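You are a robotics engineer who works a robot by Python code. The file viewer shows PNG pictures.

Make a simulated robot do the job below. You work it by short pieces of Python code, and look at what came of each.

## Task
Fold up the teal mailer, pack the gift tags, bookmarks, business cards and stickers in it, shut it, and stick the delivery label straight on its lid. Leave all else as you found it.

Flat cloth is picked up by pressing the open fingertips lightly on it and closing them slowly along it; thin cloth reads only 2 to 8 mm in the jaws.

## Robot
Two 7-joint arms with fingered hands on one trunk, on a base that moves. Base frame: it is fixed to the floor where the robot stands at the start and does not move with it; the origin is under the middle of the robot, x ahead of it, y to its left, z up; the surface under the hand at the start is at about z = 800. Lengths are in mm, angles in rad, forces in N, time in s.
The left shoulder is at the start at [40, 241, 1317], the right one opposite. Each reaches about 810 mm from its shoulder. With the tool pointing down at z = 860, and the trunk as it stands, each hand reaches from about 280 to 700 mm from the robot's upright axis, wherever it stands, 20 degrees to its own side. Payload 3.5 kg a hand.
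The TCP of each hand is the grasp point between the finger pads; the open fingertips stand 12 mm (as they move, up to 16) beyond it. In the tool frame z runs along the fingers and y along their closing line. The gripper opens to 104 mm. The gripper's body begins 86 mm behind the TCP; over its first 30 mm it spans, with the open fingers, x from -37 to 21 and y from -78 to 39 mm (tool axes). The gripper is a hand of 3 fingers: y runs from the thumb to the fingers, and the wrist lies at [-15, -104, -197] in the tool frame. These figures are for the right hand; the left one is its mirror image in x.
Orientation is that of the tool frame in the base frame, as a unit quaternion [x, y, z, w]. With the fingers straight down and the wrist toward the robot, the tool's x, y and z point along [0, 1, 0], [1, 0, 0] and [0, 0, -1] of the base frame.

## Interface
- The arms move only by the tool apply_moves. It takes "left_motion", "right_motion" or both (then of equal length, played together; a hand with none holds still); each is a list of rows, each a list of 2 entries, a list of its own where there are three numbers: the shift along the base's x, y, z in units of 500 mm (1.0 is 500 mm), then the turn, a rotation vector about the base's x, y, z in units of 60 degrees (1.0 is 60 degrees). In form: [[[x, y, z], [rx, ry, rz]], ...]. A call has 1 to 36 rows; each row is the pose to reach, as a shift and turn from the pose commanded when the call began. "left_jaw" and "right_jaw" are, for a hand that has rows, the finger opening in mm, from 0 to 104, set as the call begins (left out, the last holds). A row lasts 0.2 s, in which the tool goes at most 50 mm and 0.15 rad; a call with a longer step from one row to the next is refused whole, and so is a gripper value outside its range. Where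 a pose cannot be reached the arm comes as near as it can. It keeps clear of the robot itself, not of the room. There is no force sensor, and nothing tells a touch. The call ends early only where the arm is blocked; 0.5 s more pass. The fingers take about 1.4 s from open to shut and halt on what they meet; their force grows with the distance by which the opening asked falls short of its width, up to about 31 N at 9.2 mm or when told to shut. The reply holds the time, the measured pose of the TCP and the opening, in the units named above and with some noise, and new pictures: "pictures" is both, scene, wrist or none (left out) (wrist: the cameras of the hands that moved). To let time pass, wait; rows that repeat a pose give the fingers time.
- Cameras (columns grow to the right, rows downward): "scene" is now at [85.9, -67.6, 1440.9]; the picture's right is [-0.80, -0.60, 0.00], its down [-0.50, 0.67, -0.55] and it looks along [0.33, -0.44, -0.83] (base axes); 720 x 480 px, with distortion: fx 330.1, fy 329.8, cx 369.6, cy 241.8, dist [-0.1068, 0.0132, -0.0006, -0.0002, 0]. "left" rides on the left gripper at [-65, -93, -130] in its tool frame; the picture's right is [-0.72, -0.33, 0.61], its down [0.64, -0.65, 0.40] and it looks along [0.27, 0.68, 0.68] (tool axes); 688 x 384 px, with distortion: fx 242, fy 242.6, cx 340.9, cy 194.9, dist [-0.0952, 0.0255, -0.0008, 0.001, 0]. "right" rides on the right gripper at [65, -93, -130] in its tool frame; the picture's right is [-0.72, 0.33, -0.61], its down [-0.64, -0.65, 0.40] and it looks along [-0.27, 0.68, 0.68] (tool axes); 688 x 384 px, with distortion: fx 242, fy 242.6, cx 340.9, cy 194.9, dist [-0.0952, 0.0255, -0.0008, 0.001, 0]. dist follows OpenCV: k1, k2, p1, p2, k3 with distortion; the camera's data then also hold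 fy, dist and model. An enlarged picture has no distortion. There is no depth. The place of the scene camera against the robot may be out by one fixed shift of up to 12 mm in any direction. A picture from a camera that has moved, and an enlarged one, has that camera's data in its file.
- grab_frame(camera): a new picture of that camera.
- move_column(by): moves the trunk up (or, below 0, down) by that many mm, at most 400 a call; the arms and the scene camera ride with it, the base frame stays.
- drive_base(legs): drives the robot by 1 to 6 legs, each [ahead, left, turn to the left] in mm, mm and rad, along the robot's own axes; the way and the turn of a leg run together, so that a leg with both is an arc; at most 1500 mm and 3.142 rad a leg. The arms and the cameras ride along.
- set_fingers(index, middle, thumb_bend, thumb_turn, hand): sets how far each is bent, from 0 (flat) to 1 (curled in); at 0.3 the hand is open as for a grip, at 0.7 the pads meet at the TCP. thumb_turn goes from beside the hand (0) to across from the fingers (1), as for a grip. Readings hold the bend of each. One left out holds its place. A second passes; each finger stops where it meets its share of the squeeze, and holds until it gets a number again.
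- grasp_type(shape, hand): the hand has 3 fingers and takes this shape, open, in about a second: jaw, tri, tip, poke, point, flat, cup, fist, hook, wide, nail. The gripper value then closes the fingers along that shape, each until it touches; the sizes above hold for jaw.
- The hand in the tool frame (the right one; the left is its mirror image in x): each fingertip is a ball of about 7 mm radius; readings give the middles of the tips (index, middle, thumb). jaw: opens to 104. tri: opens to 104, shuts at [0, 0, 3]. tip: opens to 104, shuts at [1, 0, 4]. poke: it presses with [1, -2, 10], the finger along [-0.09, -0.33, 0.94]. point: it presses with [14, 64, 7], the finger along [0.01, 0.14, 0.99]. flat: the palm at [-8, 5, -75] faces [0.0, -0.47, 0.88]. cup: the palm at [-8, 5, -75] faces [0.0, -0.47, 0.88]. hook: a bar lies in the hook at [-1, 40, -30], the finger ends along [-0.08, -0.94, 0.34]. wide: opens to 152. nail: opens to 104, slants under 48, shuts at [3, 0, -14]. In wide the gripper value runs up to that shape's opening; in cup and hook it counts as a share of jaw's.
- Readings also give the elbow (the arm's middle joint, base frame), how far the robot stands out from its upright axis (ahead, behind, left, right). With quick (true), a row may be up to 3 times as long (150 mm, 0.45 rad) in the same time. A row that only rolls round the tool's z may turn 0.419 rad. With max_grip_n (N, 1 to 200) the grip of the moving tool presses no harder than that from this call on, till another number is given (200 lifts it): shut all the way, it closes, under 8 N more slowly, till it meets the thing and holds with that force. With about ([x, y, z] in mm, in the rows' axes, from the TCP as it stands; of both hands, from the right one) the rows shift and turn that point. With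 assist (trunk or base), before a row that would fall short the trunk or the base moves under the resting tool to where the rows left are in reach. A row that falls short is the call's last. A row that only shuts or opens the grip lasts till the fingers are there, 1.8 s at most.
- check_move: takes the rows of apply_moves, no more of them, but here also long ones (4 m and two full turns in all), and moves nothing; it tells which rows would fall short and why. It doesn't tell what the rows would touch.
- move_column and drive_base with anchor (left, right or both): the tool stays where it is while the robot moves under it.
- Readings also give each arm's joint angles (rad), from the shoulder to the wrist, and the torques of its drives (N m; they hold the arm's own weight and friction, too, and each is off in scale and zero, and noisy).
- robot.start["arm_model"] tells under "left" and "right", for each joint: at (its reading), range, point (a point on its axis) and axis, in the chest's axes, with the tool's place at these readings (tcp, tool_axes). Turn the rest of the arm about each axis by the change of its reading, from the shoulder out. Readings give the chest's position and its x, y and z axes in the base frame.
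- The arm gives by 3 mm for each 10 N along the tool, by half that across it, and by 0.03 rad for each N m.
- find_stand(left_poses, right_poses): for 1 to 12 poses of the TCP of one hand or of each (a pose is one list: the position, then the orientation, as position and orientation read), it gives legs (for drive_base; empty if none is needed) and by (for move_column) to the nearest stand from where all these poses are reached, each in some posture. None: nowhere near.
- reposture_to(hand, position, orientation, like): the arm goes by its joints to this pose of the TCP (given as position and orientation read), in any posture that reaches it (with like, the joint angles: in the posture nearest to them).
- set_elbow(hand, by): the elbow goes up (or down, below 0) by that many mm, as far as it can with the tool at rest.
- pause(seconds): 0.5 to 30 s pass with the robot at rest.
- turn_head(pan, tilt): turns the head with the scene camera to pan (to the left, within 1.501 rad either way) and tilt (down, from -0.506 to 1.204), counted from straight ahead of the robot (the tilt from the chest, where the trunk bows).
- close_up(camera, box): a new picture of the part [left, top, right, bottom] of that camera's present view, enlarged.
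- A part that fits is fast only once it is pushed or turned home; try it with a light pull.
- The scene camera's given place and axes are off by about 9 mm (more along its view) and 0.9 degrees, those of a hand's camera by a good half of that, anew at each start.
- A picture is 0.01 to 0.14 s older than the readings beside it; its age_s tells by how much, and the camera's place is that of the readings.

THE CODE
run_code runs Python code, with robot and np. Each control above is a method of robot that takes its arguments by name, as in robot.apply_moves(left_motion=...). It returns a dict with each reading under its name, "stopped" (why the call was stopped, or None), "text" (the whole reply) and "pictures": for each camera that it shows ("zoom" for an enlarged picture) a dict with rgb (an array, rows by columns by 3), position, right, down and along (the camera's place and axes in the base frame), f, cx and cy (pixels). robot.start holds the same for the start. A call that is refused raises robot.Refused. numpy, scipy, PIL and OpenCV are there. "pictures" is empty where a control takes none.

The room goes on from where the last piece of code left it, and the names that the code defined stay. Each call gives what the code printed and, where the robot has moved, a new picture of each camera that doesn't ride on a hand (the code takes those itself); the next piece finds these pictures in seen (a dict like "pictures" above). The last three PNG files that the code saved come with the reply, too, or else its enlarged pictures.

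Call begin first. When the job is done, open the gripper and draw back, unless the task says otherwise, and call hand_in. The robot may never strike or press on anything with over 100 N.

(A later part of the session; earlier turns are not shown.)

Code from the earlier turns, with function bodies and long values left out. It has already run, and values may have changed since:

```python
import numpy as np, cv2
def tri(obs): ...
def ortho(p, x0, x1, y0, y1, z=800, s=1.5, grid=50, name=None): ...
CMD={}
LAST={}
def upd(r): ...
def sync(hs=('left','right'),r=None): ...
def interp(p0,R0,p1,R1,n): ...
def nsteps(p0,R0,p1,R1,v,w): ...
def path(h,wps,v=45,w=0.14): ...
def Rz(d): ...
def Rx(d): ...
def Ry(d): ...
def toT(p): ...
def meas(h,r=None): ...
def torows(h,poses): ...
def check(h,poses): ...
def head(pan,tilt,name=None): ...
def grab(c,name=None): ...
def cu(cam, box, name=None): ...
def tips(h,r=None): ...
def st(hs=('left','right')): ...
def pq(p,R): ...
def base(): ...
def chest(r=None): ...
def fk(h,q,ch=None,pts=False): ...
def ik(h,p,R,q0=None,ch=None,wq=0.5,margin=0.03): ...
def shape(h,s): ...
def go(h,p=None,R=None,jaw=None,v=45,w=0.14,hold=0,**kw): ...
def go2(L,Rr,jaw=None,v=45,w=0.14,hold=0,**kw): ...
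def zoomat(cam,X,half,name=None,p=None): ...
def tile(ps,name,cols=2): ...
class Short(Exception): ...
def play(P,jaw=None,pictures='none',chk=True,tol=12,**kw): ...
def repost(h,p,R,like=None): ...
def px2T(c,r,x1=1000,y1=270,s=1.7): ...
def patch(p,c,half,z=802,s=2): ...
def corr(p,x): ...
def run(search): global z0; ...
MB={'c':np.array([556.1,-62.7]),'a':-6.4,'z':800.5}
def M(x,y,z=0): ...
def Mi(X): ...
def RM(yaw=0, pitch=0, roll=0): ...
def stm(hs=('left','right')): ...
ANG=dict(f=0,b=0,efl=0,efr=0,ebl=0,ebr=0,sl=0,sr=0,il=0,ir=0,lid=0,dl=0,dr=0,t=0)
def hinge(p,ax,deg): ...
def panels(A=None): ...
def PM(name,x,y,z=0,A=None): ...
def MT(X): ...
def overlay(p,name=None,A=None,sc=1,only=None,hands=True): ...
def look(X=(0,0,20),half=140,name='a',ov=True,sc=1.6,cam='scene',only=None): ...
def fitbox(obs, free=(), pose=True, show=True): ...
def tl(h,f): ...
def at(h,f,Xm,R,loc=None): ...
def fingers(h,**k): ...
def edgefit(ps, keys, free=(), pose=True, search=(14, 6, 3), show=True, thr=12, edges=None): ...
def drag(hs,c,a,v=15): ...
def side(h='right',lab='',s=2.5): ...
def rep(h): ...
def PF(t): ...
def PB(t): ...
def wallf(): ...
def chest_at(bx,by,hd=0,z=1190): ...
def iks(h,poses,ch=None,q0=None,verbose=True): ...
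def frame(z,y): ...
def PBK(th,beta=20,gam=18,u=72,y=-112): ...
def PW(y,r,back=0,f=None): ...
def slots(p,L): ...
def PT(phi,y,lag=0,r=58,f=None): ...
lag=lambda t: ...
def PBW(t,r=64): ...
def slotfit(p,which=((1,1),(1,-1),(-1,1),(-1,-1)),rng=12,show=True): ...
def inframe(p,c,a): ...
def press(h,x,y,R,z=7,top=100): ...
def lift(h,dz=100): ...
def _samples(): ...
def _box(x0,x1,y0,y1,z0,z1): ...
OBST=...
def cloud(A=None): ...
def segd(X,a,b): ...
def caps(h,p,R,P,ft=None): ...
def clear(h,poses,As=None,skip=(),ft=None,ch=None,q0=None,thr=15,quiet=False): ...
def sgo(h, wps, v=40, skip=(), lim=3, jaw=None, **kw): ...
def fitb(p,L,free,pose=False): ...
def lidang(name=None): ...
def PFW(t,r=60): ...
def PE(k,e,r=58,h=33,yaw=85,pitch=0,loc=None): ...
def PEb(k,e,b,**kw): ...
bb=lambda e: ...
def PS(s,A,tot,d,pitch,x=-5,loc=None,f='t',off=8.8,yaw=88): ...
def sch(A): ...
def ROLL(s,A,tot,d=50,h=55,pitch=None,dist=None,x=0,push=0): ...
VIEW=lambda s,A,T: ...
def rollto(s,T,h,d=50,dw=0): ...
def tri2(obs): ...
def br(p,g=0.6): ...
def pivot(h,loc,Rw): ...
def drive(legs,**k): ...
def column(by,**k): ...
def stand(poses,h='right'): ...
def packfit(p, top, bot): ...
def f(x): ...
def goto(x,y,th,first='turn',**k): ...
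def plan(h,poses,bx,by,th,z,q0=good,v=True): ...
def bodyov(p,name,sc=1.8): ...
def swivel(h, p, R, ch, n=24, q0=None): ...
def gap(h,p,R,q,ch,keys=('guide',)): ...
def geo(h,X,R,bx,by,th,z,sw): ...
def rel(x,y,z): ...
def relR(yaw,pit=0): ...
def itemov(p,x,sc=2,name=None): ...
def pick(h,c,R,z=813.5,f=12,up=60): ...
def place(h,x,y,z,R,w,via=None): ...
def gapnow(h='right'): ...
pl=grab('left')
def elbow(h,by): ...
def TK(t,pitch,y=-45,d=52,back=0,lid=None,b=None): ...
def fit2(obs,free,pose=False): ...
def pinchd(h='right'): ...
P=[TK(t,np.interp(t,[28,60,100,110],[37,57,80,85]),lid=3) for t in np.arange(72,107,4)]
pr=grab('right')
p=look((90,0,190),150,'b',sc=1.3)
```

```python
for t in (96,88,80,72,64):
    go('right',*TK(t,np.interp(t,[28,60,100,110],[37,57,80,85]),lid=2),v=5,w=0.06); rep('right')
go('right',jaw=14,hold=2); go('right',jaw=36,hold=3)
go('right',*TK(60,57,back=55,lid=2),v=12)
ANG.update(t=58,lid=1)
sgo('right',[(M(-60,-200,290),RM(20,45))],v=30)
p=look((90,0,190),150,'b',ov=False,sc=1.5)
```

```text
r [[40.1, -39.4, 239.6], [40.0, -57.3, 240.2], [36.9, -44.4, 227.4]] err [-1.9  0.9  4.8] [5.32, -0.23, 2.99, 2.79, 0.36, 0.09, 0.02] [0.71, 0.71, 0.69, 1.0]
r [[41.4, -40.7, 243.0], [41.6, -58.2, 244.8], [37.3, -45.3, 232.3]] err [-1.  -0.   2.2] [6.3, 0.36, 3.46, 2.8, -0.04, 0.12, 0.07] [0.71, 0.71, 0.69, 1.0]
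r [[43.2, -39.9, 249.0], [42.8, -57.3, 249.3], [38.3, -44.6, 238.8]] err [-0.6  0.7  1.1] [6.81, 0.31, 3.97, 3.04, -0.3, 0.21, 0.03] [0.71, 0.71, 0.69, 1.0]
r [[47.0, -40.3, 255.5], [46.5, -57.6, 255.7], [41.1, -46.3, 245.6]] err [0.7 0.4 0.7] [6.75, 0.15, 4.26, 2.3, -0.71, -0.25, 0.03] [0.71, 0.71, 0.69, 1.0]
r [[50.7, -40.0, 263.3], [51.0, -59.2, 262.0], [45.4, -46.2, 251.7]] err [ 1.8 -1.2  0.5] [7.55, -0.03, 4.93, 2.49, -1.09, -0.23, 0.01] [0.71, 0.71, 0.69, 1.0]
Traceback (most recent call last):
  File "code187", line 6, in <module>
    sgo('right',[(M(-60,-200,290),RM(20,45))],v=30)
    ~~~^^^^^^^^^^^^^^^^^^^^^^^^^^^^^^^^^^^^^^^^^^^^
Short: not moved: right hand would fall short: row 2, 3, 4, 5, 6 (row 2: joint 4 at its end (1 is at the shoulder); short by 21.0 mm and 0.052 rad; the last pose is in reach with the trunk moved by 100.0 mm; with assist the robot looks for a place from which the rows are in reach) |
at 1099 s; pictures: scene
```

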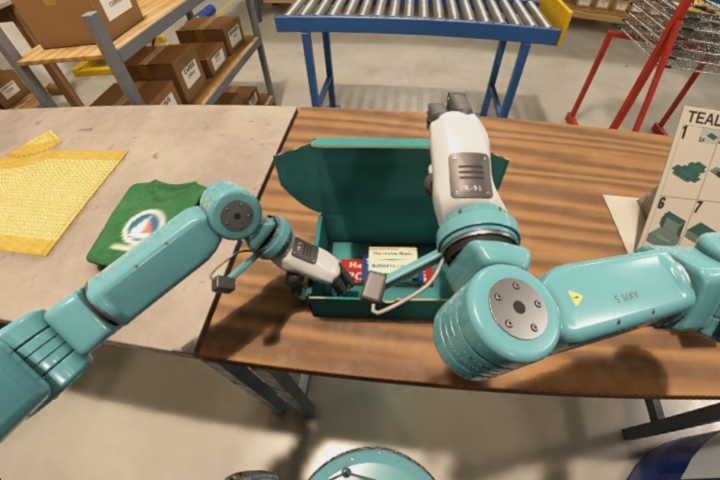

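```python
sgo('right',[(M(0,-130,300),RM(35,40)),(M(10,-260,250),RM(80,25))],v=30)
shape('right','point'); upd(robot.pause(seconds=1.5)); print(LAST['right_fingertips'])
p=look((90,0,190),150,'b',ov=False,sc=1.5); overlay(p,'a',sc=1.5,only=('t','lid','dl','dr','b'))
pl=grab('left','c')
```

```text
Traceback (most recent call last):
  File "code188", line 1, in <module>
    sgo('right',[(M(0,-130,300),RM(35,40)),(M(10,-260,250),RM(80,25))],v=30)
    ~~~^^^^^^^^^^^^^^^^^^^^^^^^^^^^^^^^^^^^^^^^^^^^^^^^^^^^^^^^^^^^^^^^^^^^^
Short: not moved: right hand would fall short: row 2, 3, 4, 5, 7 (row 2: joint 4 at its end (1 is at the shoulder); short by 5.0 mm and 0.035 rad; another posture of the arm reaches the last pose; with assist the robot looks for a place from which the rows are in reach) |
at 1099 s; pictures: scene
```

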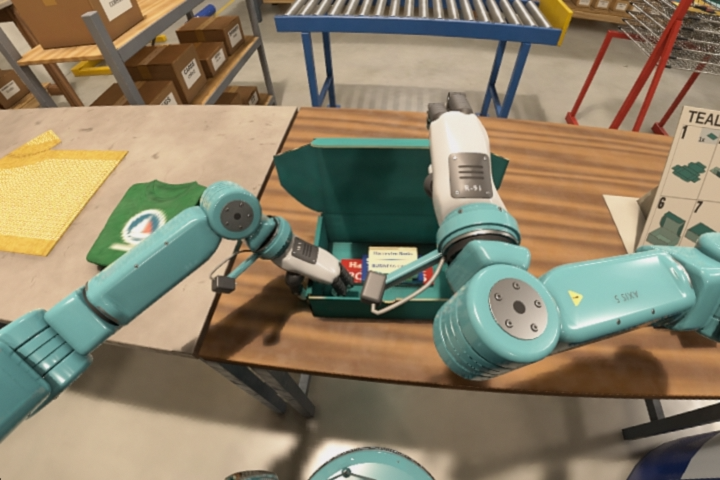

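```python
stm(['right'])
for W in ([(M(10,-45,330),RM(15,35)),(M(20,-120,340),RM(55,15)),(M(10,-260,260),RM(80,15))],
          [(M(-5,-45,290),RM(35,45)),(M(5,-110,300),RM(70,25)),(M(10,-260,250),RM(85,20))]):
    P=path('right',W,30); iks('right',P[::3]); clear('right',P,thr=20); print(check('right',P).split('\n')[0])
```

```text
right M [  1.4 -45.4 292.3] err [ 0.7 -0.4  0.6] [ 0.2 -0.2 -0. ] w 36.3 tips [[17.8, -39.2, 311.5], [18.0, -56.0, 311.3], [-9.9, -45.9, 269.2]] q [1.16, 0.47, -1.54, 2.37, -0.61, -1.82, 1.36]
r e 0.0 margin 0.09 j4 [ 1.2   0.5  -1.45  2.43 -0.4  -1.77  1.33] elb [ 345. -438. 1090.] wr [ 281. -171. 1144.]
r e 0.0 margin 0.10 j4 [ 1.33  0.6  -1.15  2.41  0.29 -1.59  1.2 ] elb [ 350. -466. 1137.] wr [ 320. -205. 1234.]
r e 0.0 margin 0.24 j4 [ 1.36  0.86 -0.97  2.28  0.9  -1.15  0.73] elb [ 311. -532. 1163.] wr [ 379. -284. 1272.]
r e 0.0 margin 0.56 j4 [ 1.34  0.86 -0.81  1.96  1.51 -1.2   0.03] elb [ 310. -534. 1164.] wr [ 453. -339. 1305.]
r e 0.0 margin 0.71 j4 [ 1.16  0.98 -0.69  1.8   1.81 -1.25 -0.51] elb [ 275. -560. 1143.] wr [ 484. -420. 1265.]
r e 0.0 margin 0.55 j6 [ 1.07  1.   -0.62  1.55  1.99 -1.45 -0.98] elb [ 262. -566. 1133.] wr [ 517. -494. 1225.]
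right ik err 0.0 margin 0.06 close: []
every row is in reach
r e 0.0 margin 0.08 j4 [ 1.18  0.57 -1.53  2.43 -0.5  -1.68  1.39] elb [ 336. -455. 1088.] wr [ 278. -183. 1122.]
r e 0.0 margin 0.04 j4 [ 1.31  0.88 -1.48  2.48 -0.16 -1.09  1.44] elb [ 303. -533. 1140.] wr [ 314. -254. 1149.]
r e 0.0 margin 0.19 j4 [ 1.66  1.09 -1.67  2.33  0.34 -0.45  1.19] elb [ 271. -574. 1210.] wr [ 373. -315. 1185.]
r e 0.0 margin 0.47 j4 [ 1.39  1.07 -1.18  2.04  1.79 -0.64 -0.33] elb [ 270. -572. 1178.] wr [ 443. -358. 1225.]
r e 0.0 margin 0.71 j4 [ 1.31  1.07 -1.06  1.8   2.13 -0.97 -0.81] elb [ 265. -574. 1169.] wr [ 489. -415. 1225.]
r e 0.0 margin 0.59 j5 [ 1.27  1.09 -1.02  1.55  2.27 -1.25 -1.14] elb [ 259. -578. 1166.] wr [ 519. -485. 1208.]
right ik err 1.1 margin 0.03 close: []
every row is in reach
at 1099 s; pictures: scene
```

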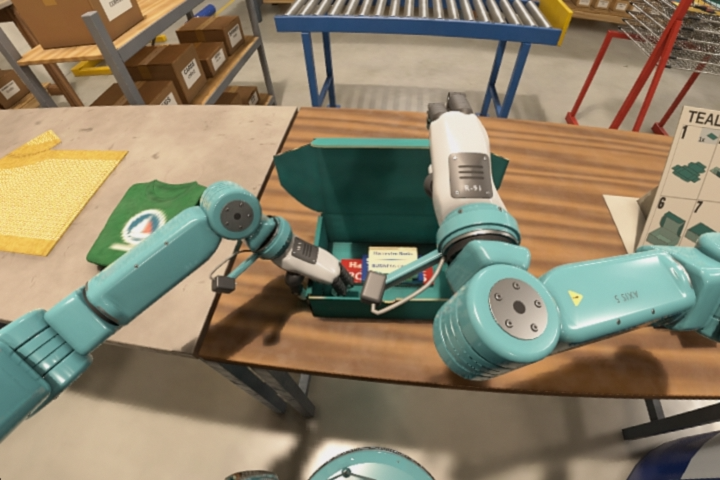

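```python
sgo('right',[(M(10,-45,330),RM(15,35)),(M(20,-120,340),RM(55,15)),(M(10,-290,240),RM(80,15))],v=30)
shape('right','point'); upd(robot.pause(seconds=1.5)); print(LAST['right_fingertips'])
p=look((90,0,190),150,'b',ov=False,sc=1.5); 
pr=grab('right'); overlay(pr,'a',sc=1.5,only=('t','lid','dl','dr','b'))
```

```text
[[13.2, 63.2, 0.1], [-9.8, -7.1, -57.2], [18.7, 30.3, -26.5]]
at 1106 s; pictures: scene, b.png, a.png
```

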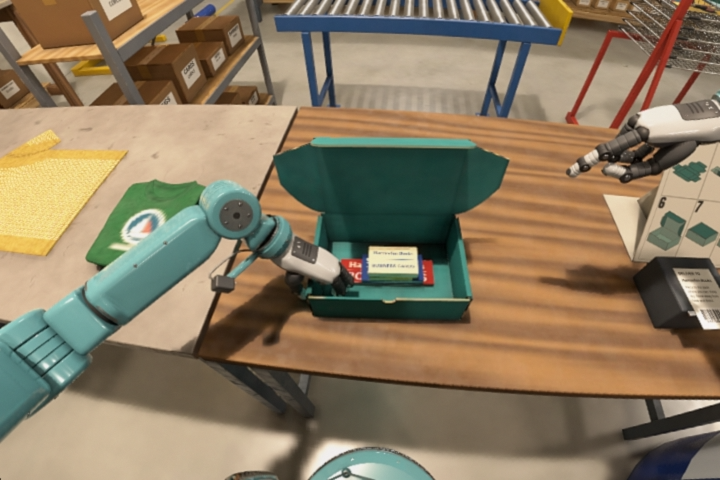

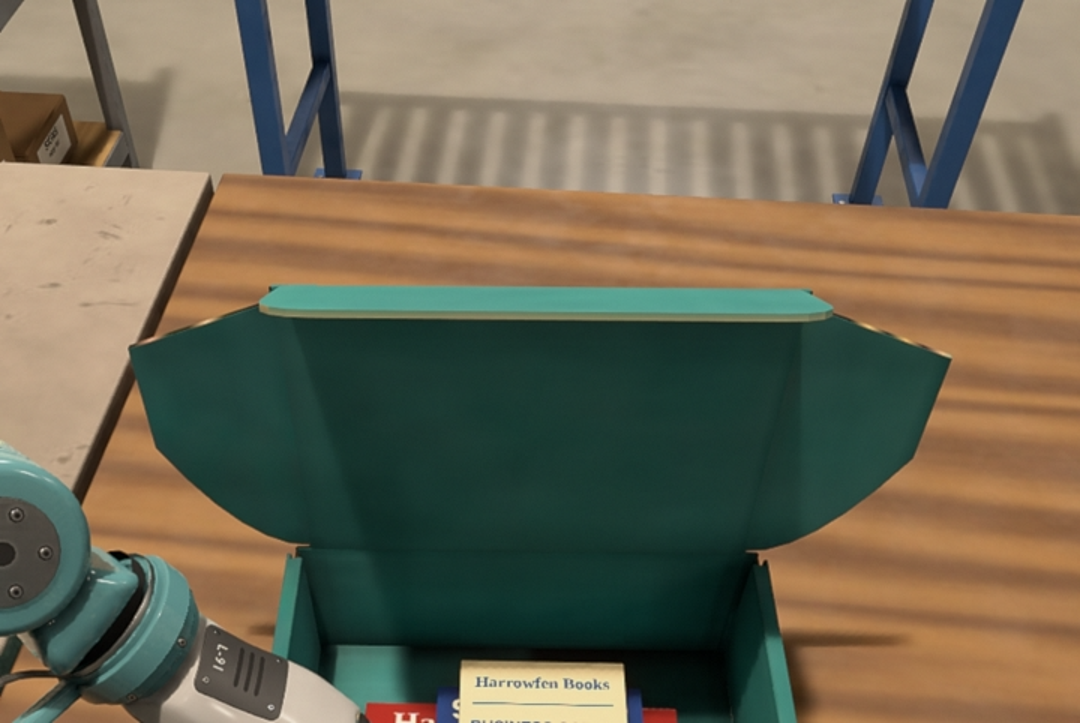

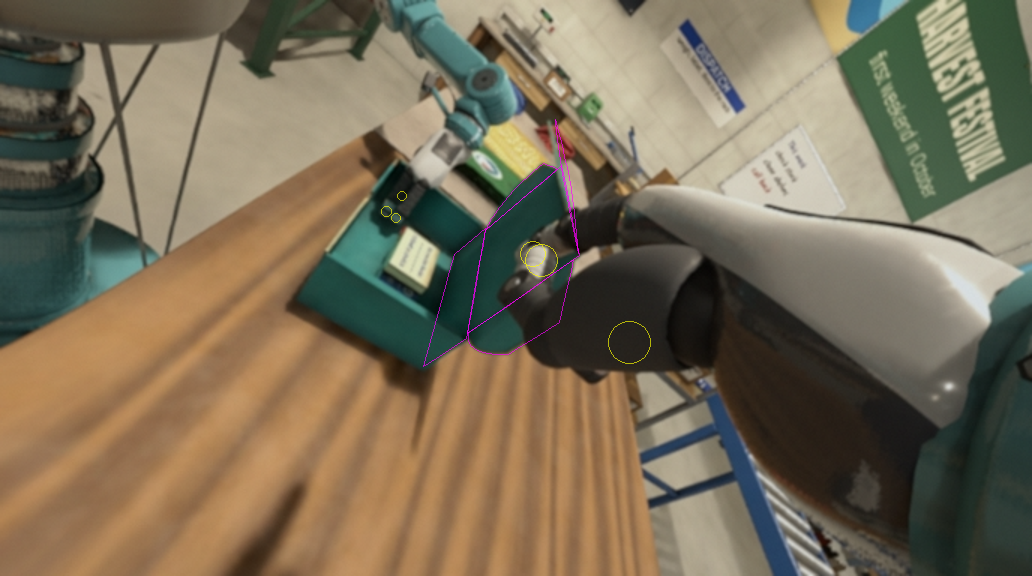

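```python
fitb(p,[(269,287,'lid',315,114.5),(811,291,'lid',315,-114.5),(129,347,'dl',284.5,183),(951,358,'dr',284.5,-183),(297,547,'b',158,122),(758,551,'b',158,-122),(295,317,'t',387,89),(797,320,'t',387,-89)],free=('b','lid','t'),pose=False)
go('left',M(-46,121,22),v=3); go('left',M(-46,121,115),v=20)
Rl=RM(-8,-5)
sgo('left',[(M(-66,80,130),RM(-45,-3)),(M(-68,30,115),Rl)],v=25,jaw=40)
clear('left',[(M(-68,30,60),Rl),(M(-68,30,15),Rl)],thr=15); iks('left',[(M(-68,30,15),Rl)])
go('left',M(-68,30,22),Rl,v=18); go('left',M(-68,30,5),Rl,v=3,hold=1); rep('left')
def DF(s,th,lid,b=None,d=50,r=78,off=8.8,pitch=25,roll=0,yaw=90):
    n='dl' if s==1 else 'dr'; h='left' if s==1 else 'right'; A={n:th,'lid':lid}
    if b is not None: A['b']=b
    X=PM(n,158+r,s*(114.5+d),-off,A=A)
    return at(h,'i',X,RM(-s*yaw,pitch,roll)),{**A}
SEQ=[(0,1,85.5),(8,2,87),(16,5,89),(24,9,90),(32,14,90),(40,18,90),(48,17,90),(56,15,90),(64,13,90),(72,11,90),(80,8,89),(88,5,88),(96,2,87),(104,-2,85),(112,-7,85),(120,-12,85),(128,-16,85)]
for roll in (0,10,-10):
    Q=[DF(-1,a,l,b,roll=roll) for a,l,b in SEQ]; print(roll); clear('right',[q[0] for q in Q],As=[q[1] for q in Q],thr=12)
iks('right',[Q[i][0] for i in (0,5,11,16)])
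```

```text
box [490.3 -82.4] 3.86 {'b': 83.1, 'lid': 4.4, 't': 63.1} res mm [1.5 2.1 0.5 1.4 0.4 2.2 3.  3.6]
left ik err 0.0 margin 0.26 close: [('mid2', 'base', 3, 1), ('idx2', 'base', 3, 1), ('thb1', 'f', 5, 1), ('thb2', 'f', 6, 0), ('thb2', 'base', 14, 1)]
l e 0.0 margin 0.40 j6 [ 0.6   0.25 -1.09  1.92  0.08 -1.6   1.01] elb [214. 209. 959.] wr [ 335.  -36. 1023.]
l [[-43.8, 19.0, 9.2], [-39.8, 36.5, 9.8], [-94.0, 32.4, 13.1]] err [ 1.2 -1.5  8.8] [1.62, 1.22, -1.95, -1.08, 0.98, -0.25, 0.21] [0.57, 0.56, 0.54, 1.0]
0
right ik err 5.9 margin 0.17 close: [('idx1', 'dr', -2, 0), ('idx2', 'dr', 1, 0)]
10
right ik err 27.6 margin 0.16 close: [('idx2', 'dr', 1, 5), ('idx1', 'dr', 6, 0)]
-10
right ik err 0.0 margin 0.62 close: [('idx1', 'dr', -8, 0), ('idx2', 'dr', -6, 0)]
r e 0.0 margin 0.62 j6 [ 1.15  0.61 -0.88  0.76  2.12 -1.39 -1.74] elb [ 333. -473. 1101.] wr [ 610. -476. 1065.]
r e 0.0 margin 0.70 j5 [ 0.92  0.85 -0.85  1.28  2.17 -1.19 -1.6 ] elb [ 271. -535. 1082.] wr [ 543. -474. 1054.]
r e 0.0 margin 0.74 j5 [ 0.93  0.83 -0.87  1.38  2.13 -1.11 -1.51] elb [ 274. -531. 1080.] wr [ 538. -440. 1063.]
r e 0.0 margin 0.79 j5 [ 1.06  0.67 -0.91  1.18  2.08 -1.15 -1.49] elb [ 314. -490. 1085.] wr [ 580. -403. 1076.]
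at 1115 s; pictures: scene
```

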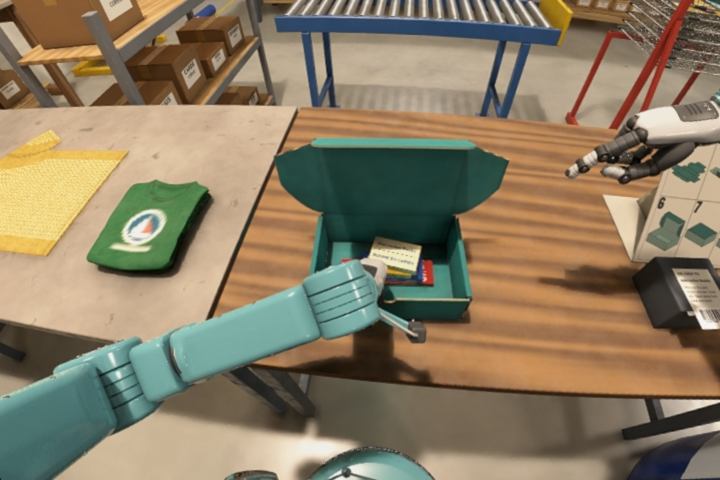

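```python
z1=zoomat('scene',M(10,-10,30),60); z2=zoomat('right',M(0,0,30),60); z3=grab('left')
tile([z1,z2,z3],'a')
```

```text
at 1115 s; pictures: a.png
```

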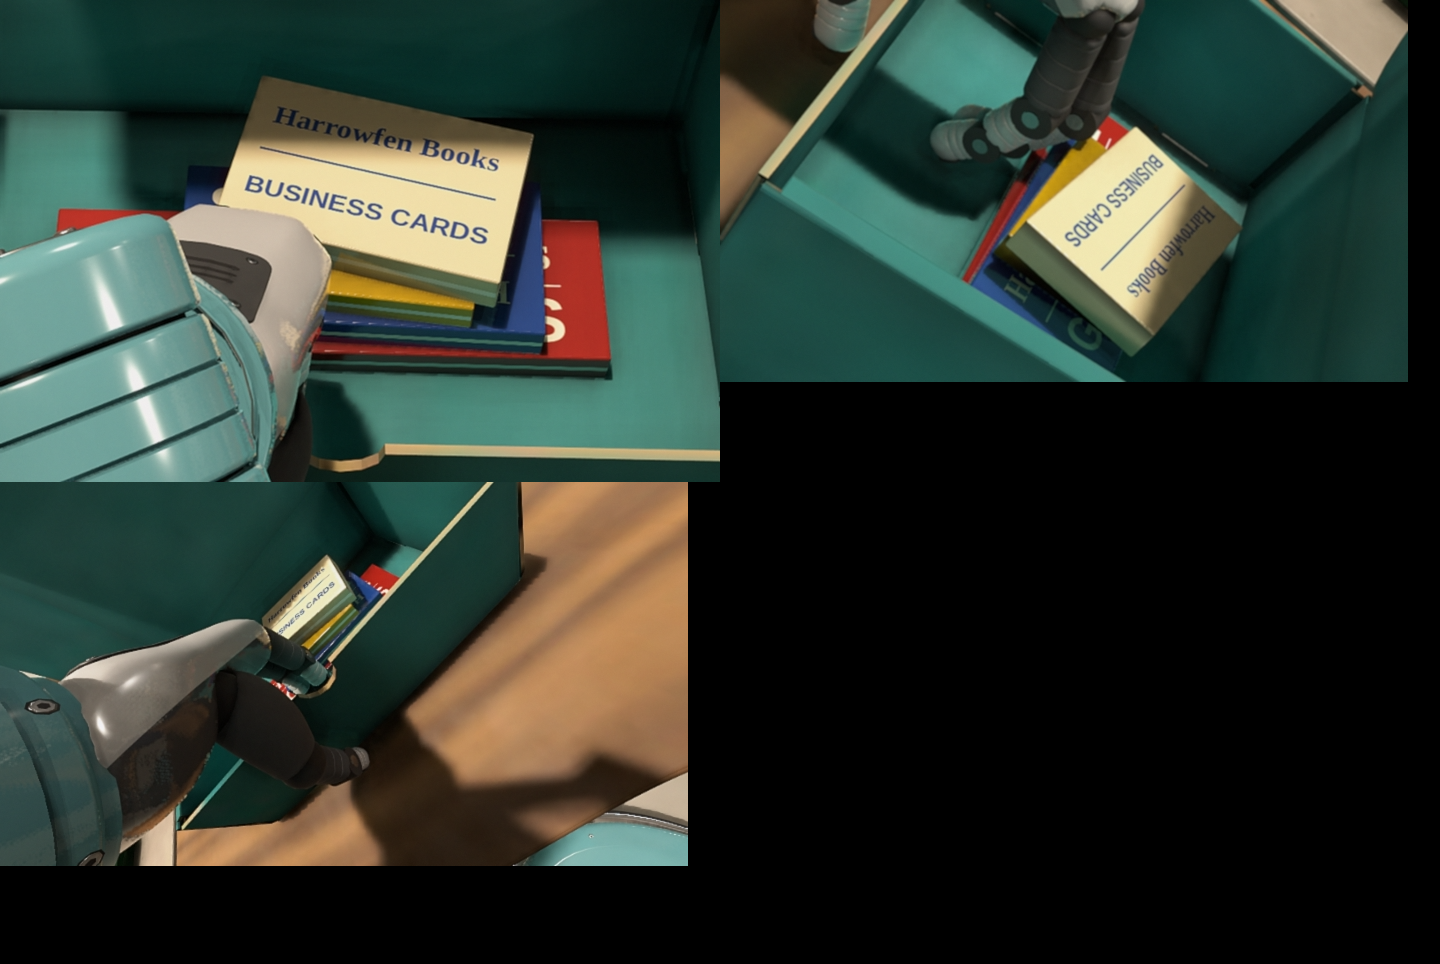

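```python
ANG.update(b=85,lid=2,t=63)
OBST['stack']=MT(_box(-17,52,-50,38,12,49))
P0,_=DF(-1,-12,2,85,roll=-6); 
Pa=(P0[0]+Rz(MB['a']).apply([0,-50,10]),P0[1])
iks('right',[Pa,P0])
sgo('right',[(M(70,-300,200),RM(88,22,-6)),Pa,P0],v=25,lim=1)
Q=[DF(-1,a,l,b,roll=-6) for a,l,b in [(-6,2,85)]+SEQ[:7]]
play({'right':path('right',[q[0] for q in Q],6)}); rep('right'); rep('left')
ANG.update(dr=48,lid=17,b=90)
p=look((60,-30,150),130,'b',sc=1.5,only=('t','lid','dl','dr','b','f'))
pr=grab('right'); overlay(pr,'a',sc=1.5,only=('t','lid','dl','dr','b'))
```

```text
r e 8.5 margin 0.16 j4 [ 1.36  0.45 -0.9   0.2   2.05 -1.64 -1.95] elb [ 369. -429. 1145.] wr [ 626. -518. 1078.]
r e 0.0 margin 0.32 j4 [ 1.3   0.43 -0.89  0.36  2.06 -1.55 -1.86] elb [ 366. -423. 1126.] wr [ 634. -471. 1064.]
Traceback (most recent call last):
  File "code193", line 6, in <module>
    sgo('right',[(M(70,-300,200),RM(88,22,-6)),Pa,P0],v=25,lim=1)
    ~~~^^^^^^^^^^^^^^^^^^^^^^^^^^^^^^^^^^^^^^^^^^^^^^^^^^^^^^^^^^
Short: not moved: right hand would fall short: row 7, 8, 9 (row 7: the arm is stretched; short by 18.0 mm and 0.017 rad; another posture of the arm reaches the last pose; with assist the robot looks for a place from which the rows are in reach) |
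at 1115 s; pictures: scene
```

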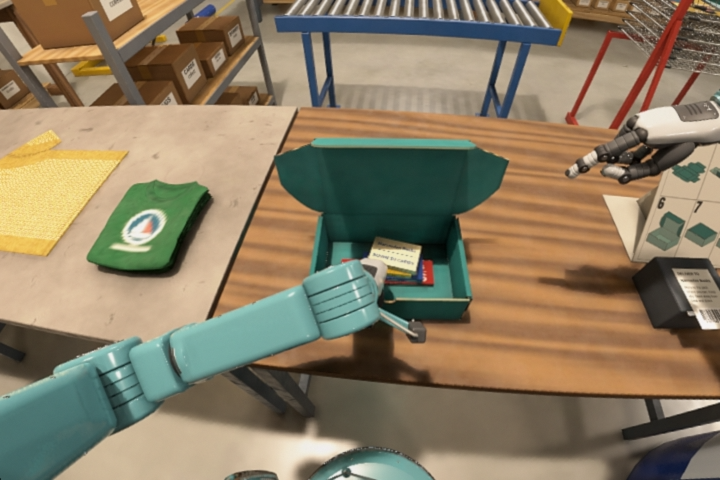

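```python
P0,_=DF(-1,-16,2,85,roll=-6,yaw=78)
Pa=(P0[0]+Rz(MB['a']).apply([0,-42,5]),P0[1])
iks('right',[Pa,P0])
sgo('right',[(M(50,-290,200),RM(78,22,-6)),Pa,P0],v=25,lim=1)
Q=[DF(-1,a,l,b,roll=-6,yaw=np.interp(a,[0,40],[78,88])) for a,l,b in [(-6,2,85)]+SEQ[:7]]
play({'right':path('right',[q[0] for q in Q],6)}); rep('right'); rep('left')
ANG.update(dr=48,lid=17,b=90)
p=look((60,-30,150),130,'b',sc=1.5,only=('t','lid','dl','dr','b','f'))
pr=grab('right'); overlay(pr,'a',sc=1.5,only=('t','lid','dl','dr','b'))
```

```text
r e 0.0 margin 0.72 j6 [ 1.1   0.72 -0.85  0.86  2.13 -1.28 -1.59] elb [ 313. -502. 1100.] wr [ 591. -511. 1069.]
r e 0.0 margin 0.76 j5 [ 1.07  0.7  -0.87  0.99  2.1  -1.17 -1.51] elb [ 311. -498. 1091.] wr [ 588. -470. 1064.]
r [[30.3, -156.9, 142.3], [44.1, -245.8, 166.0], [21.2, -196.6, 151.5]] err [ 3.  -2.3  0.5] [6.94, 2.67, 3.68, 3.37, 0.89, -0.74, -0.02] [0.29, 1.0, 0.98, 0.87]
l [[-38.7, 15.7, 9.0], [-36.8, 33.3, 8.9], [-91.9, 29.7, 13.8]] err [ 3.3 -4.3  9.7] [0.89, 2.44, -2.92, -1.68, 1.69, -1.02, -0.02] [0.54, 0.55, 0.54, 1.0]
at 1122 s; pictures: scene, b.png, a.png
```

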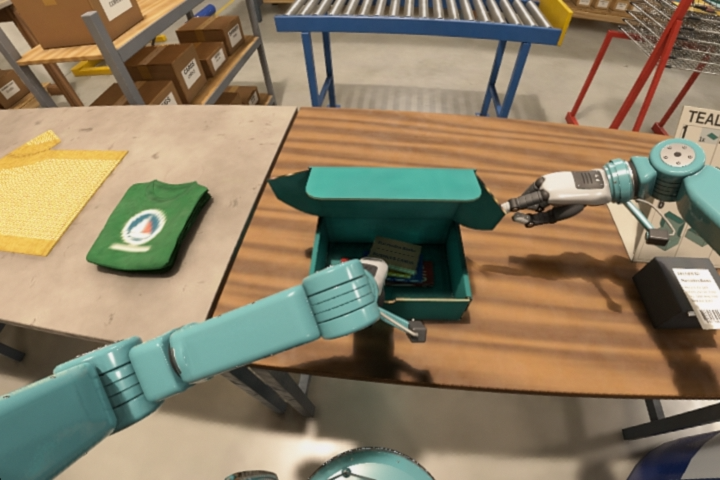

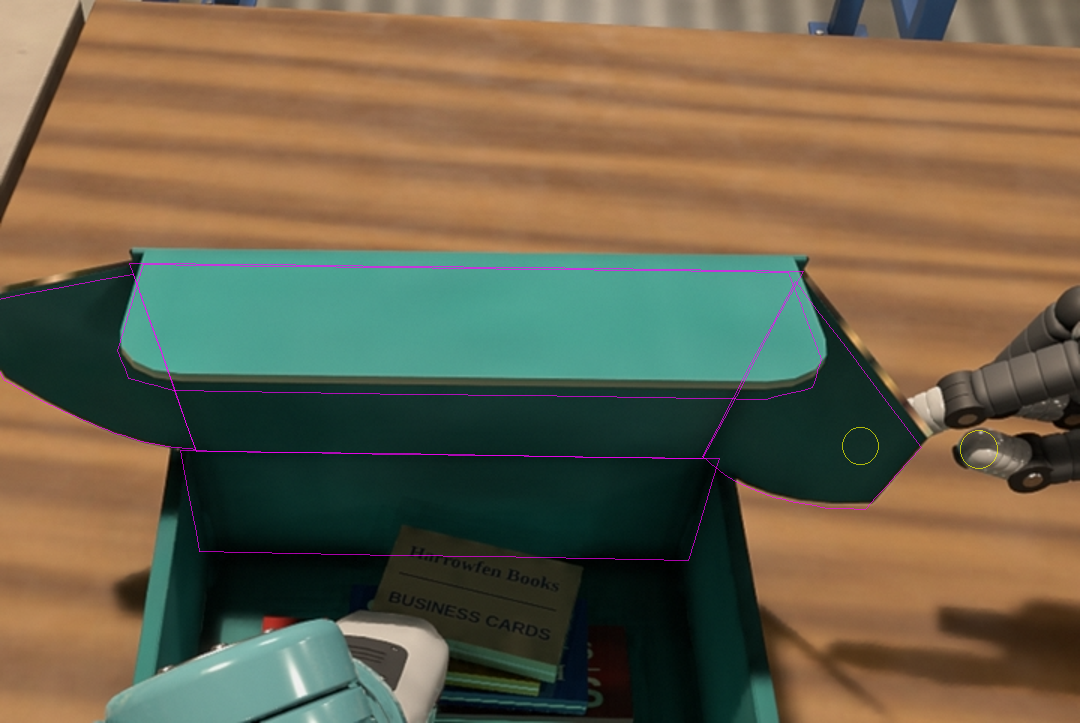

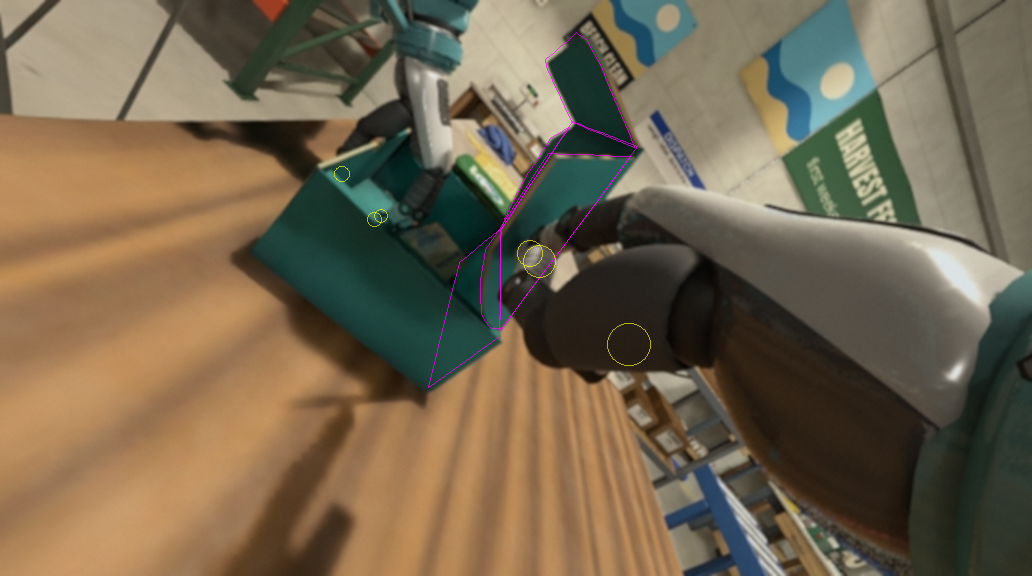

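```python
Q=[DF(-1,a,l,b,roll=-6,yaw=88) for a,l,b in SEQ[7:13]]
play({'right':path('right',[q[0] for q in Q],6)}); rep('right'); rep('left')
ANG.update(dr=96,lid=2,b=87)
p=look((60,-30,150),130,'b',sc=1.5,only=('t','lid','dl','dr','b','f'))
pr=grab('right'); overlay(pr,'a',sc=1.5,only=('t','lid','dl','dr','b'))
```

```text
r [[36.6, -118.2, 155.7], [51.0, -207.0, 179.5], [27.8, -158.0, 165.0]] err [ 0.8 -0.9  0.6] [8.61, 1.81, 5.08, 3.13, 0.96, 0.4, 0.07] [0.29, 1.0, 0.98, 0.87]
l [[-39.0, 15.5, 8.4], [-37.1, 33.2, 8.4], [-92.2, 29.5, 13.3]] err [ 3.  -4.5  9.2] [1.03, 1.63, -2.84, -0.68, 1.54, -1.45, 0.01] [0.54, 0.55, 0.54, 1.0]
at 1125 s; pictures: scene, b.png, a.png
```

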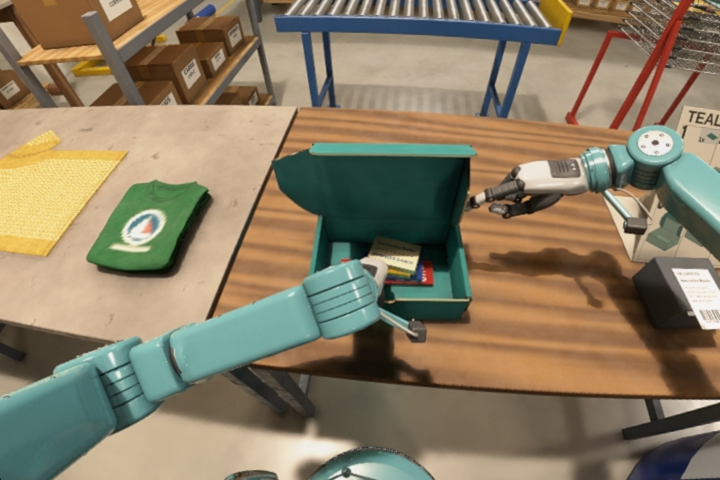

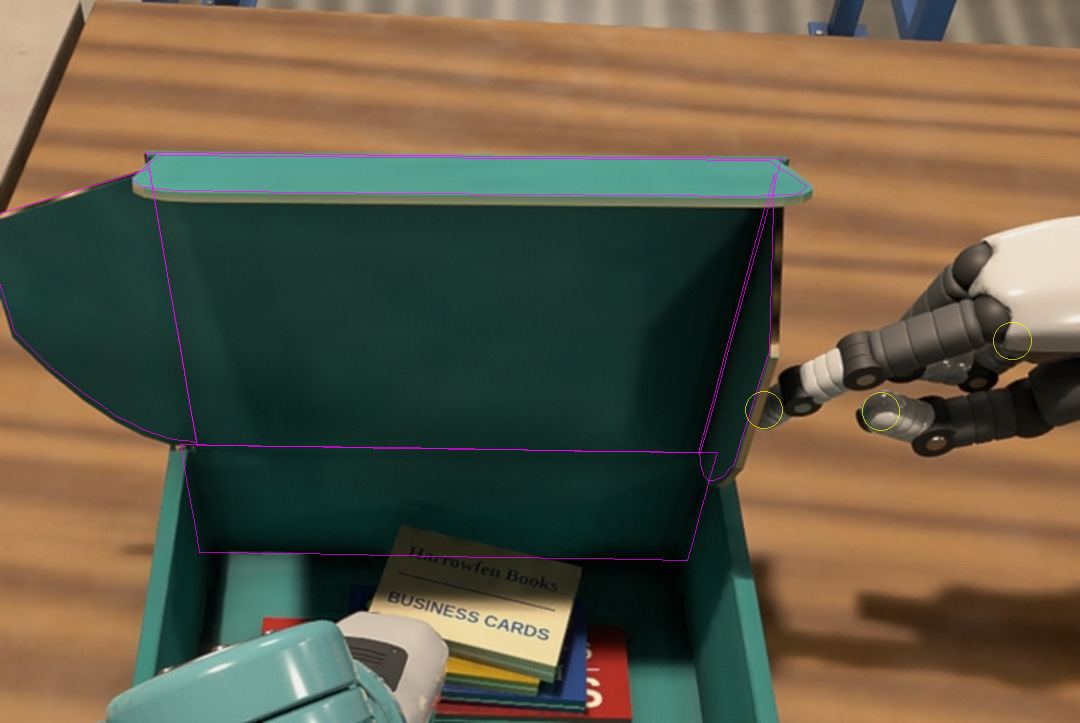

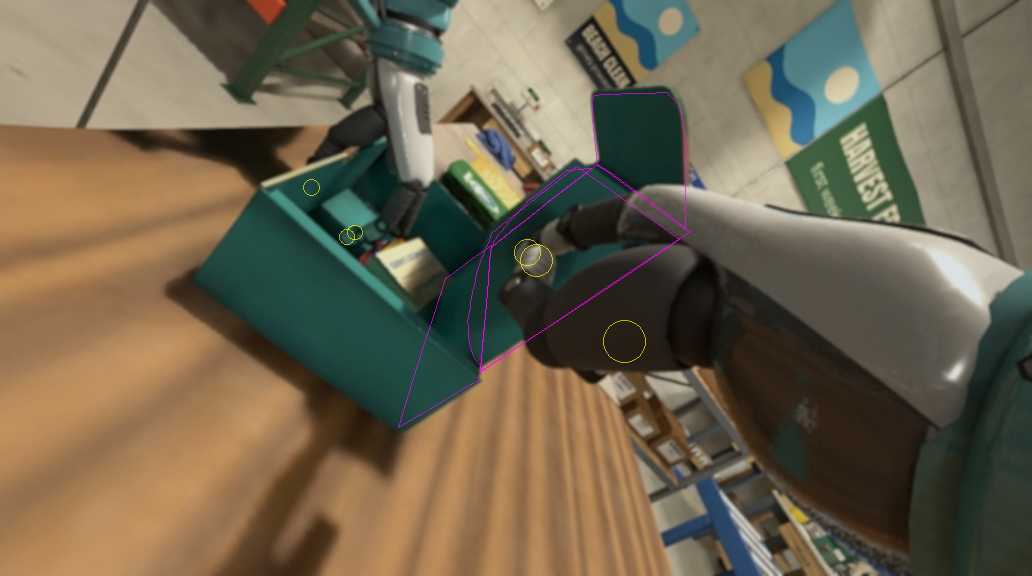

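```python
Q=[DF(-1,a,l,b,roll=-6,yaw=88) for a,l,b in SEQ[13:]]
play({'right':path('right',[q[0] for q in Q],5)}); rep('right'); rep('left')
ANG.update(dr=128,lid=-16,b=85)
p=look((60,-30,150),130,'b',sc=1.5,only=('t','lid','dl','dr','b','f'))
pr=grab('right'); overlay(pr,'a',sc=1.5,only=('t','lid','dl','dr','b'))
```

```text
r [[73.8, -90.3, 164.1], [88.7, -178.9, 188.2], [65.2, -130.1, 173.5]] err [-0.2 -0.3 -0.4] [9.72, 1.12, 5.06, 3.36, 1.2, 0.7, 0.1] [0.29, 1.0, 0.98, 0.87]
l [[-38.9, 15.4, 8.9], [-37.0, 33.1, 8.8], [-92.2, 29.4, 13.7]] err [ 3.  -4.6  9.6] [0.32, 2.1, -3.2, -1.12, 1.73, -1.36, -0.06] [0.54, 0.55, 0.54, 1.0]
at 1127 s; pictures: scene, b.png, a.png
```

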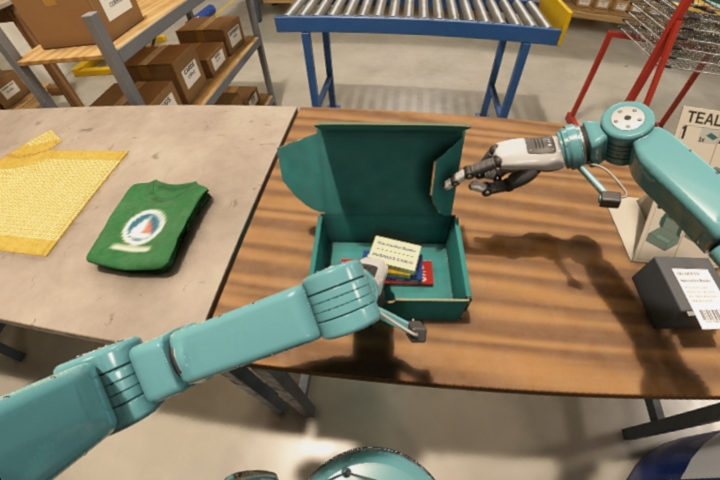

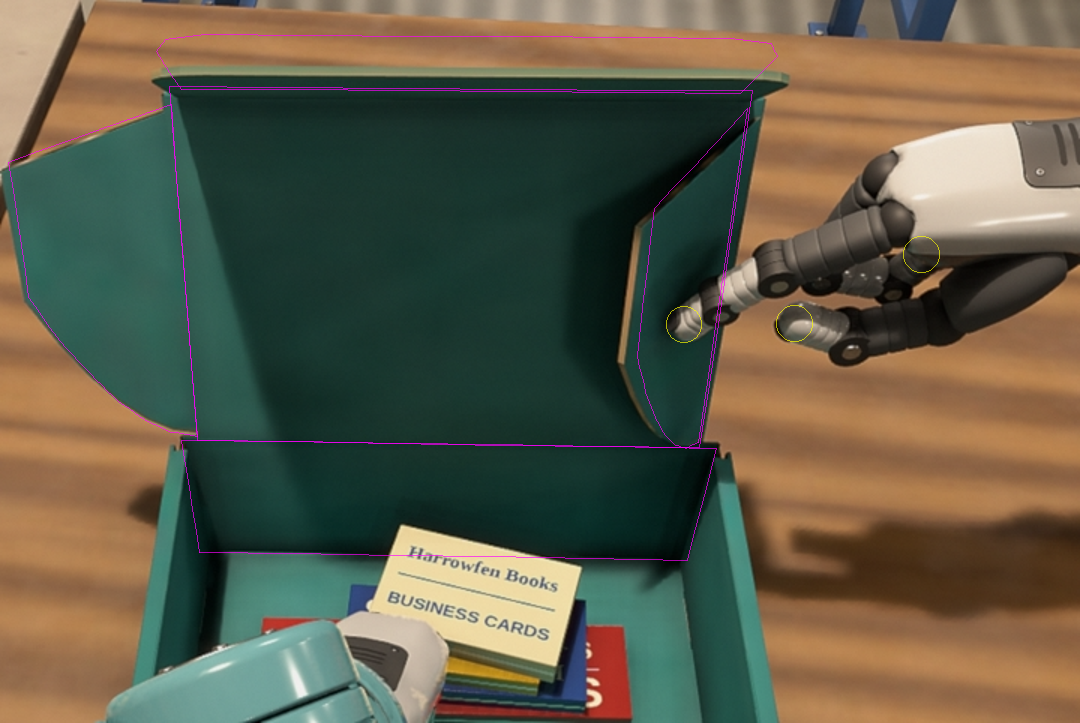

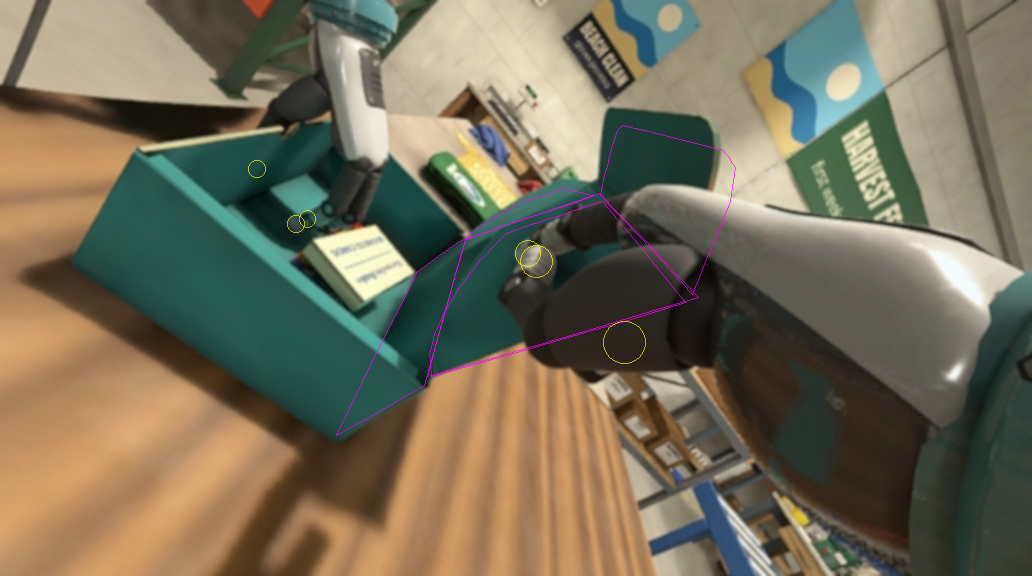

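```python
Q=[DF(-1,a,l,b,roll=-6,yaw=88) for a,l,b in [(118,-7,85),(108,-3,85),(98,0,85),(88,0,85),(76,0,85)]]
play({'right':path('right',[q[0] for q in Q],7)})
go('right',CMD['right'][0]+Rz(MB['a']).apply([-10,-60,20]),v=20)
ANG.update(dr=92,lid=0,b=85)
p=look((60,-30,150),130,'b',ov=False,sc=1.5); overlay(p,'a',sc=1.5,only=('t','lid','dl','dr','b','f'))
```

```text
at 1132 s; pictures: scene, b.png, a.png
```

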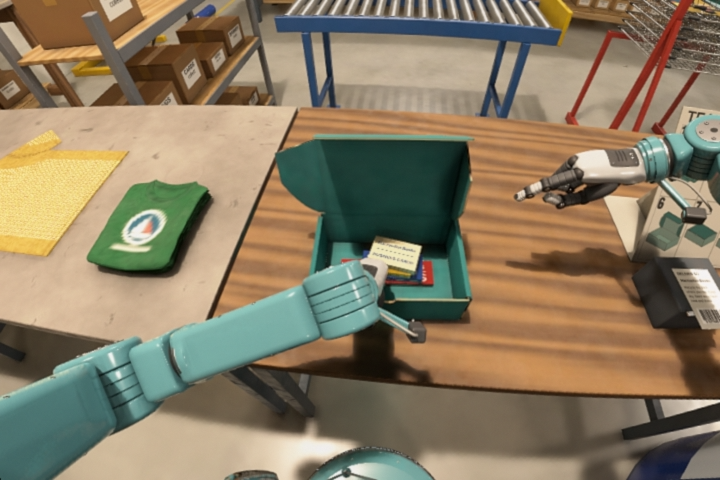

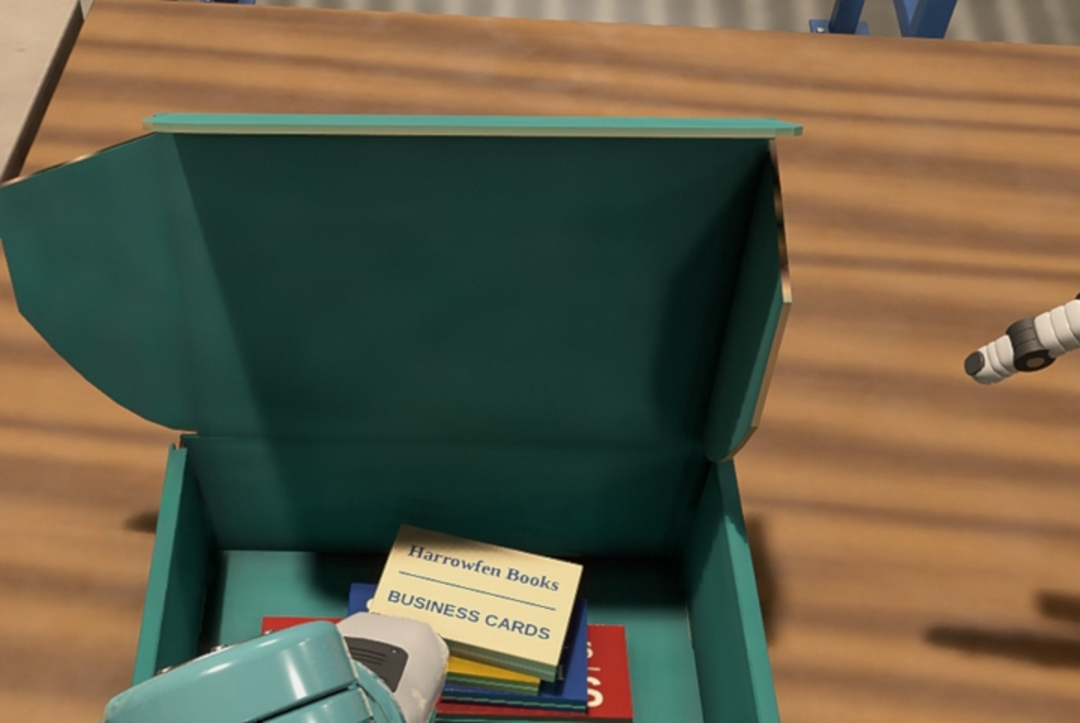

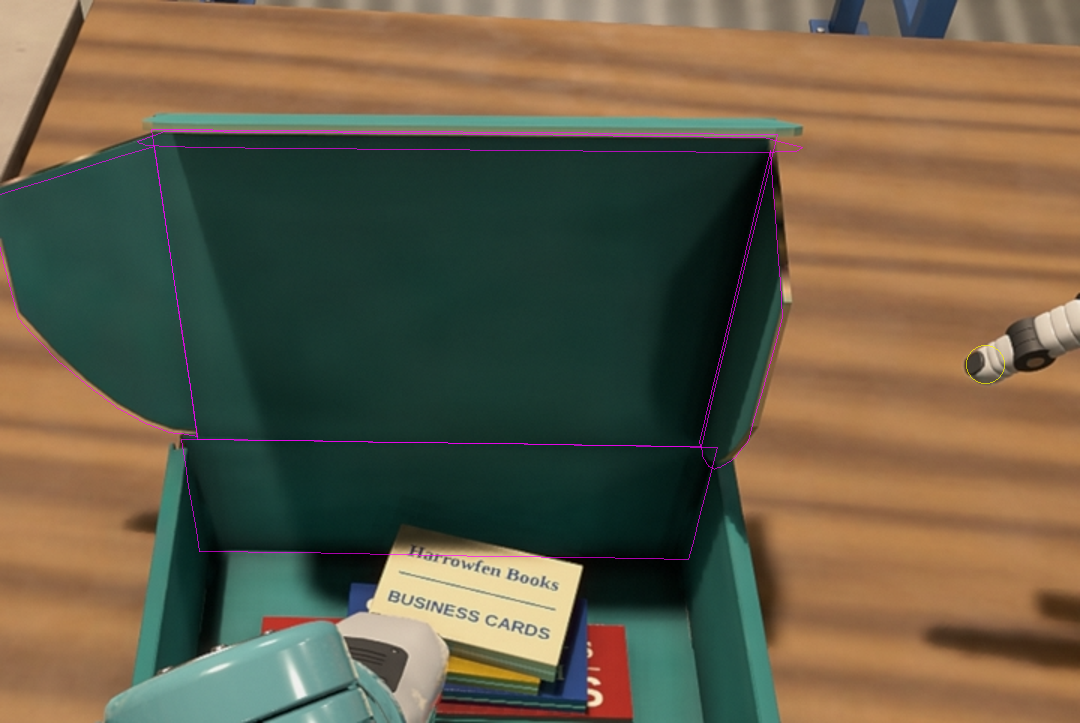

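```python
ANG.update(dr=91,lid=-2,b=84.5)
go('left',M(-69,28,20),v=3); go('left',M(-75,28,45),v=8); go('left',M(-76,28,115),v=20)
sgo('left',[(M(-60,120,170),RM(-45,5)),(M(0,290,210),RM(-78,22,6))],v=30)
shape('left','point')
sgo('right',[(M(-10,-260,170),RM(75,15))],v=30)
shape('right','jaw'); go('right',jaw=36,hold=3)
Rr=RM(8,-3)
sgo('right',[(M(-60,-150,160),RM(40,3)),(M(-75,-28,115),Rr)],v=30)
clear('right',[(M(-75,-28,60),Rr),(M(-75,-28,35),Rr),(M(-75,-28,15),Rr)],thr=15); iks('right',[(M(-75,-28,15),Rr)])
print(LAST['left_fingertips'])
```

```text
right ik err 0.0 margin 0.37 close: [('mid1', 'stack', -4, 2), ('mid2', 'stack', -1, 2), ('idx1', 'stack', 4, 2), ('idx2', 'base', 4, 2), ('mid2', 'base', 4, 2), ('idx2', 'stack', 7, 2), ('thb2', 'f', 10, 0), ('thb1', 'f', 12, 2), ('palm', 'f', 14, 2)]
r e 0.0 margin 0.49 j4 [ 0.86  0.45 -1.4   2.02  0.23 -1.52  1.29] elb [ 292. -427. 1009.] wr [ 328. -149. 1019.]
[[-13.3, 62.5, 0.3], [10.0, -7.3, -57.6], [-17.5, 30.6, -26.6]]
at 1148 s; pictures: scene
```

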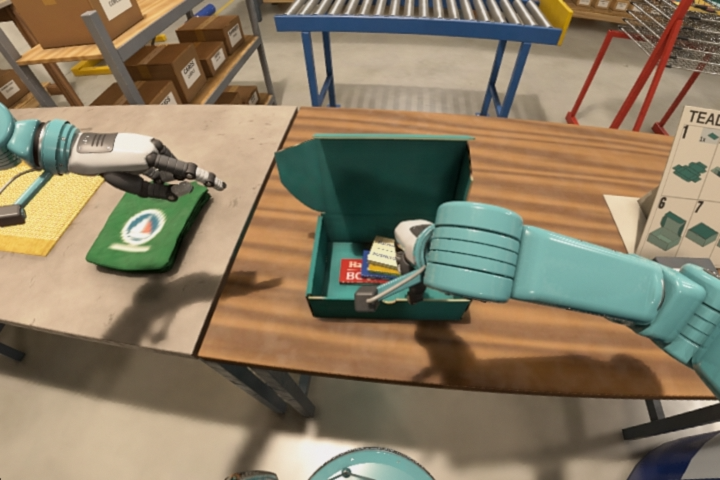

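```python
Rr=RM(8,-2)
go('right',M(-80,-28,100),Rr,v=15); go('right',M(-80,-28,22),Rr,v=15); go('right',M(-80,-28,5),Rr,v=3,hold=1); rep('right')
P0,_=DF(1,-18,-2,84.5,roll=6,yaw=78)
Pa=(P0[0]+Rz(MB['a']).apply([0,42,5]),P0[1])
iks('left',[Pa,P0])
sgo('left',[(M(50,290,200),RM(-78,22,6)),Pa,P0],v=25,lim=1)
Q=[DF(1,a,l-2,b,roll=6,yaw=np.interp(a,[0,40],[78,88])) for a,l,b in [(-8,0,85)]+SEQ[:7]]
play({'left':path('left',[q[0] for q in Q],6)}); rep('left'); rep('right')
ANG.update(dl=48,lid=15,b=90)
p=look((60,30,150),130,'b',sc=1.5,only=('t','lid','dl','dr','b','f'))
pl=grab('left'); overlay(pl,'a',sc=1.5,only=('t','lid','dl','dr','b'))
```

```text
r [[-55.1, -19.1, 8.9], [-51.3, -35.0, 9.0], [-101.8, -30.6, 9.9]] err [3.1 0.5 7.8] [3.11, 0.38, 0.44, 1.47, 0.97, 0.17, -0.01] [0.59, 0.57, 0.56, 1.0]
l e 0.0 margin 0.72 j6 [ 0.98  0.64 -0.59  0.98  1.89 -1.29 -1.46] elb [ 262.  329. 1072.] wr [ 541.  356. 1067.]
l e 0.0 margin 0.81 j6 [ 0.95  0.6  -0.62  1.07  1.85 -1.2  -1.38] elb [ 264.  318. 1062.] wr [ 544.  314. 1062.]
Traceback (most recent call last):
  File "code199", line 6, in <module>
    sgo('left',[(M(50,290,200),RM(-78,22,6)),Pa,P0],v=25,lim=1)
    ~~~^^^^^^^^^^^^^^^^^^^^^^^^^^^^^^^^^^^^^^^^^^^^^^^^^^^^^^^^
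Short: would touch [('idx1', 'dl', 0, 11)]
at 1152 s; pictures: scene
```

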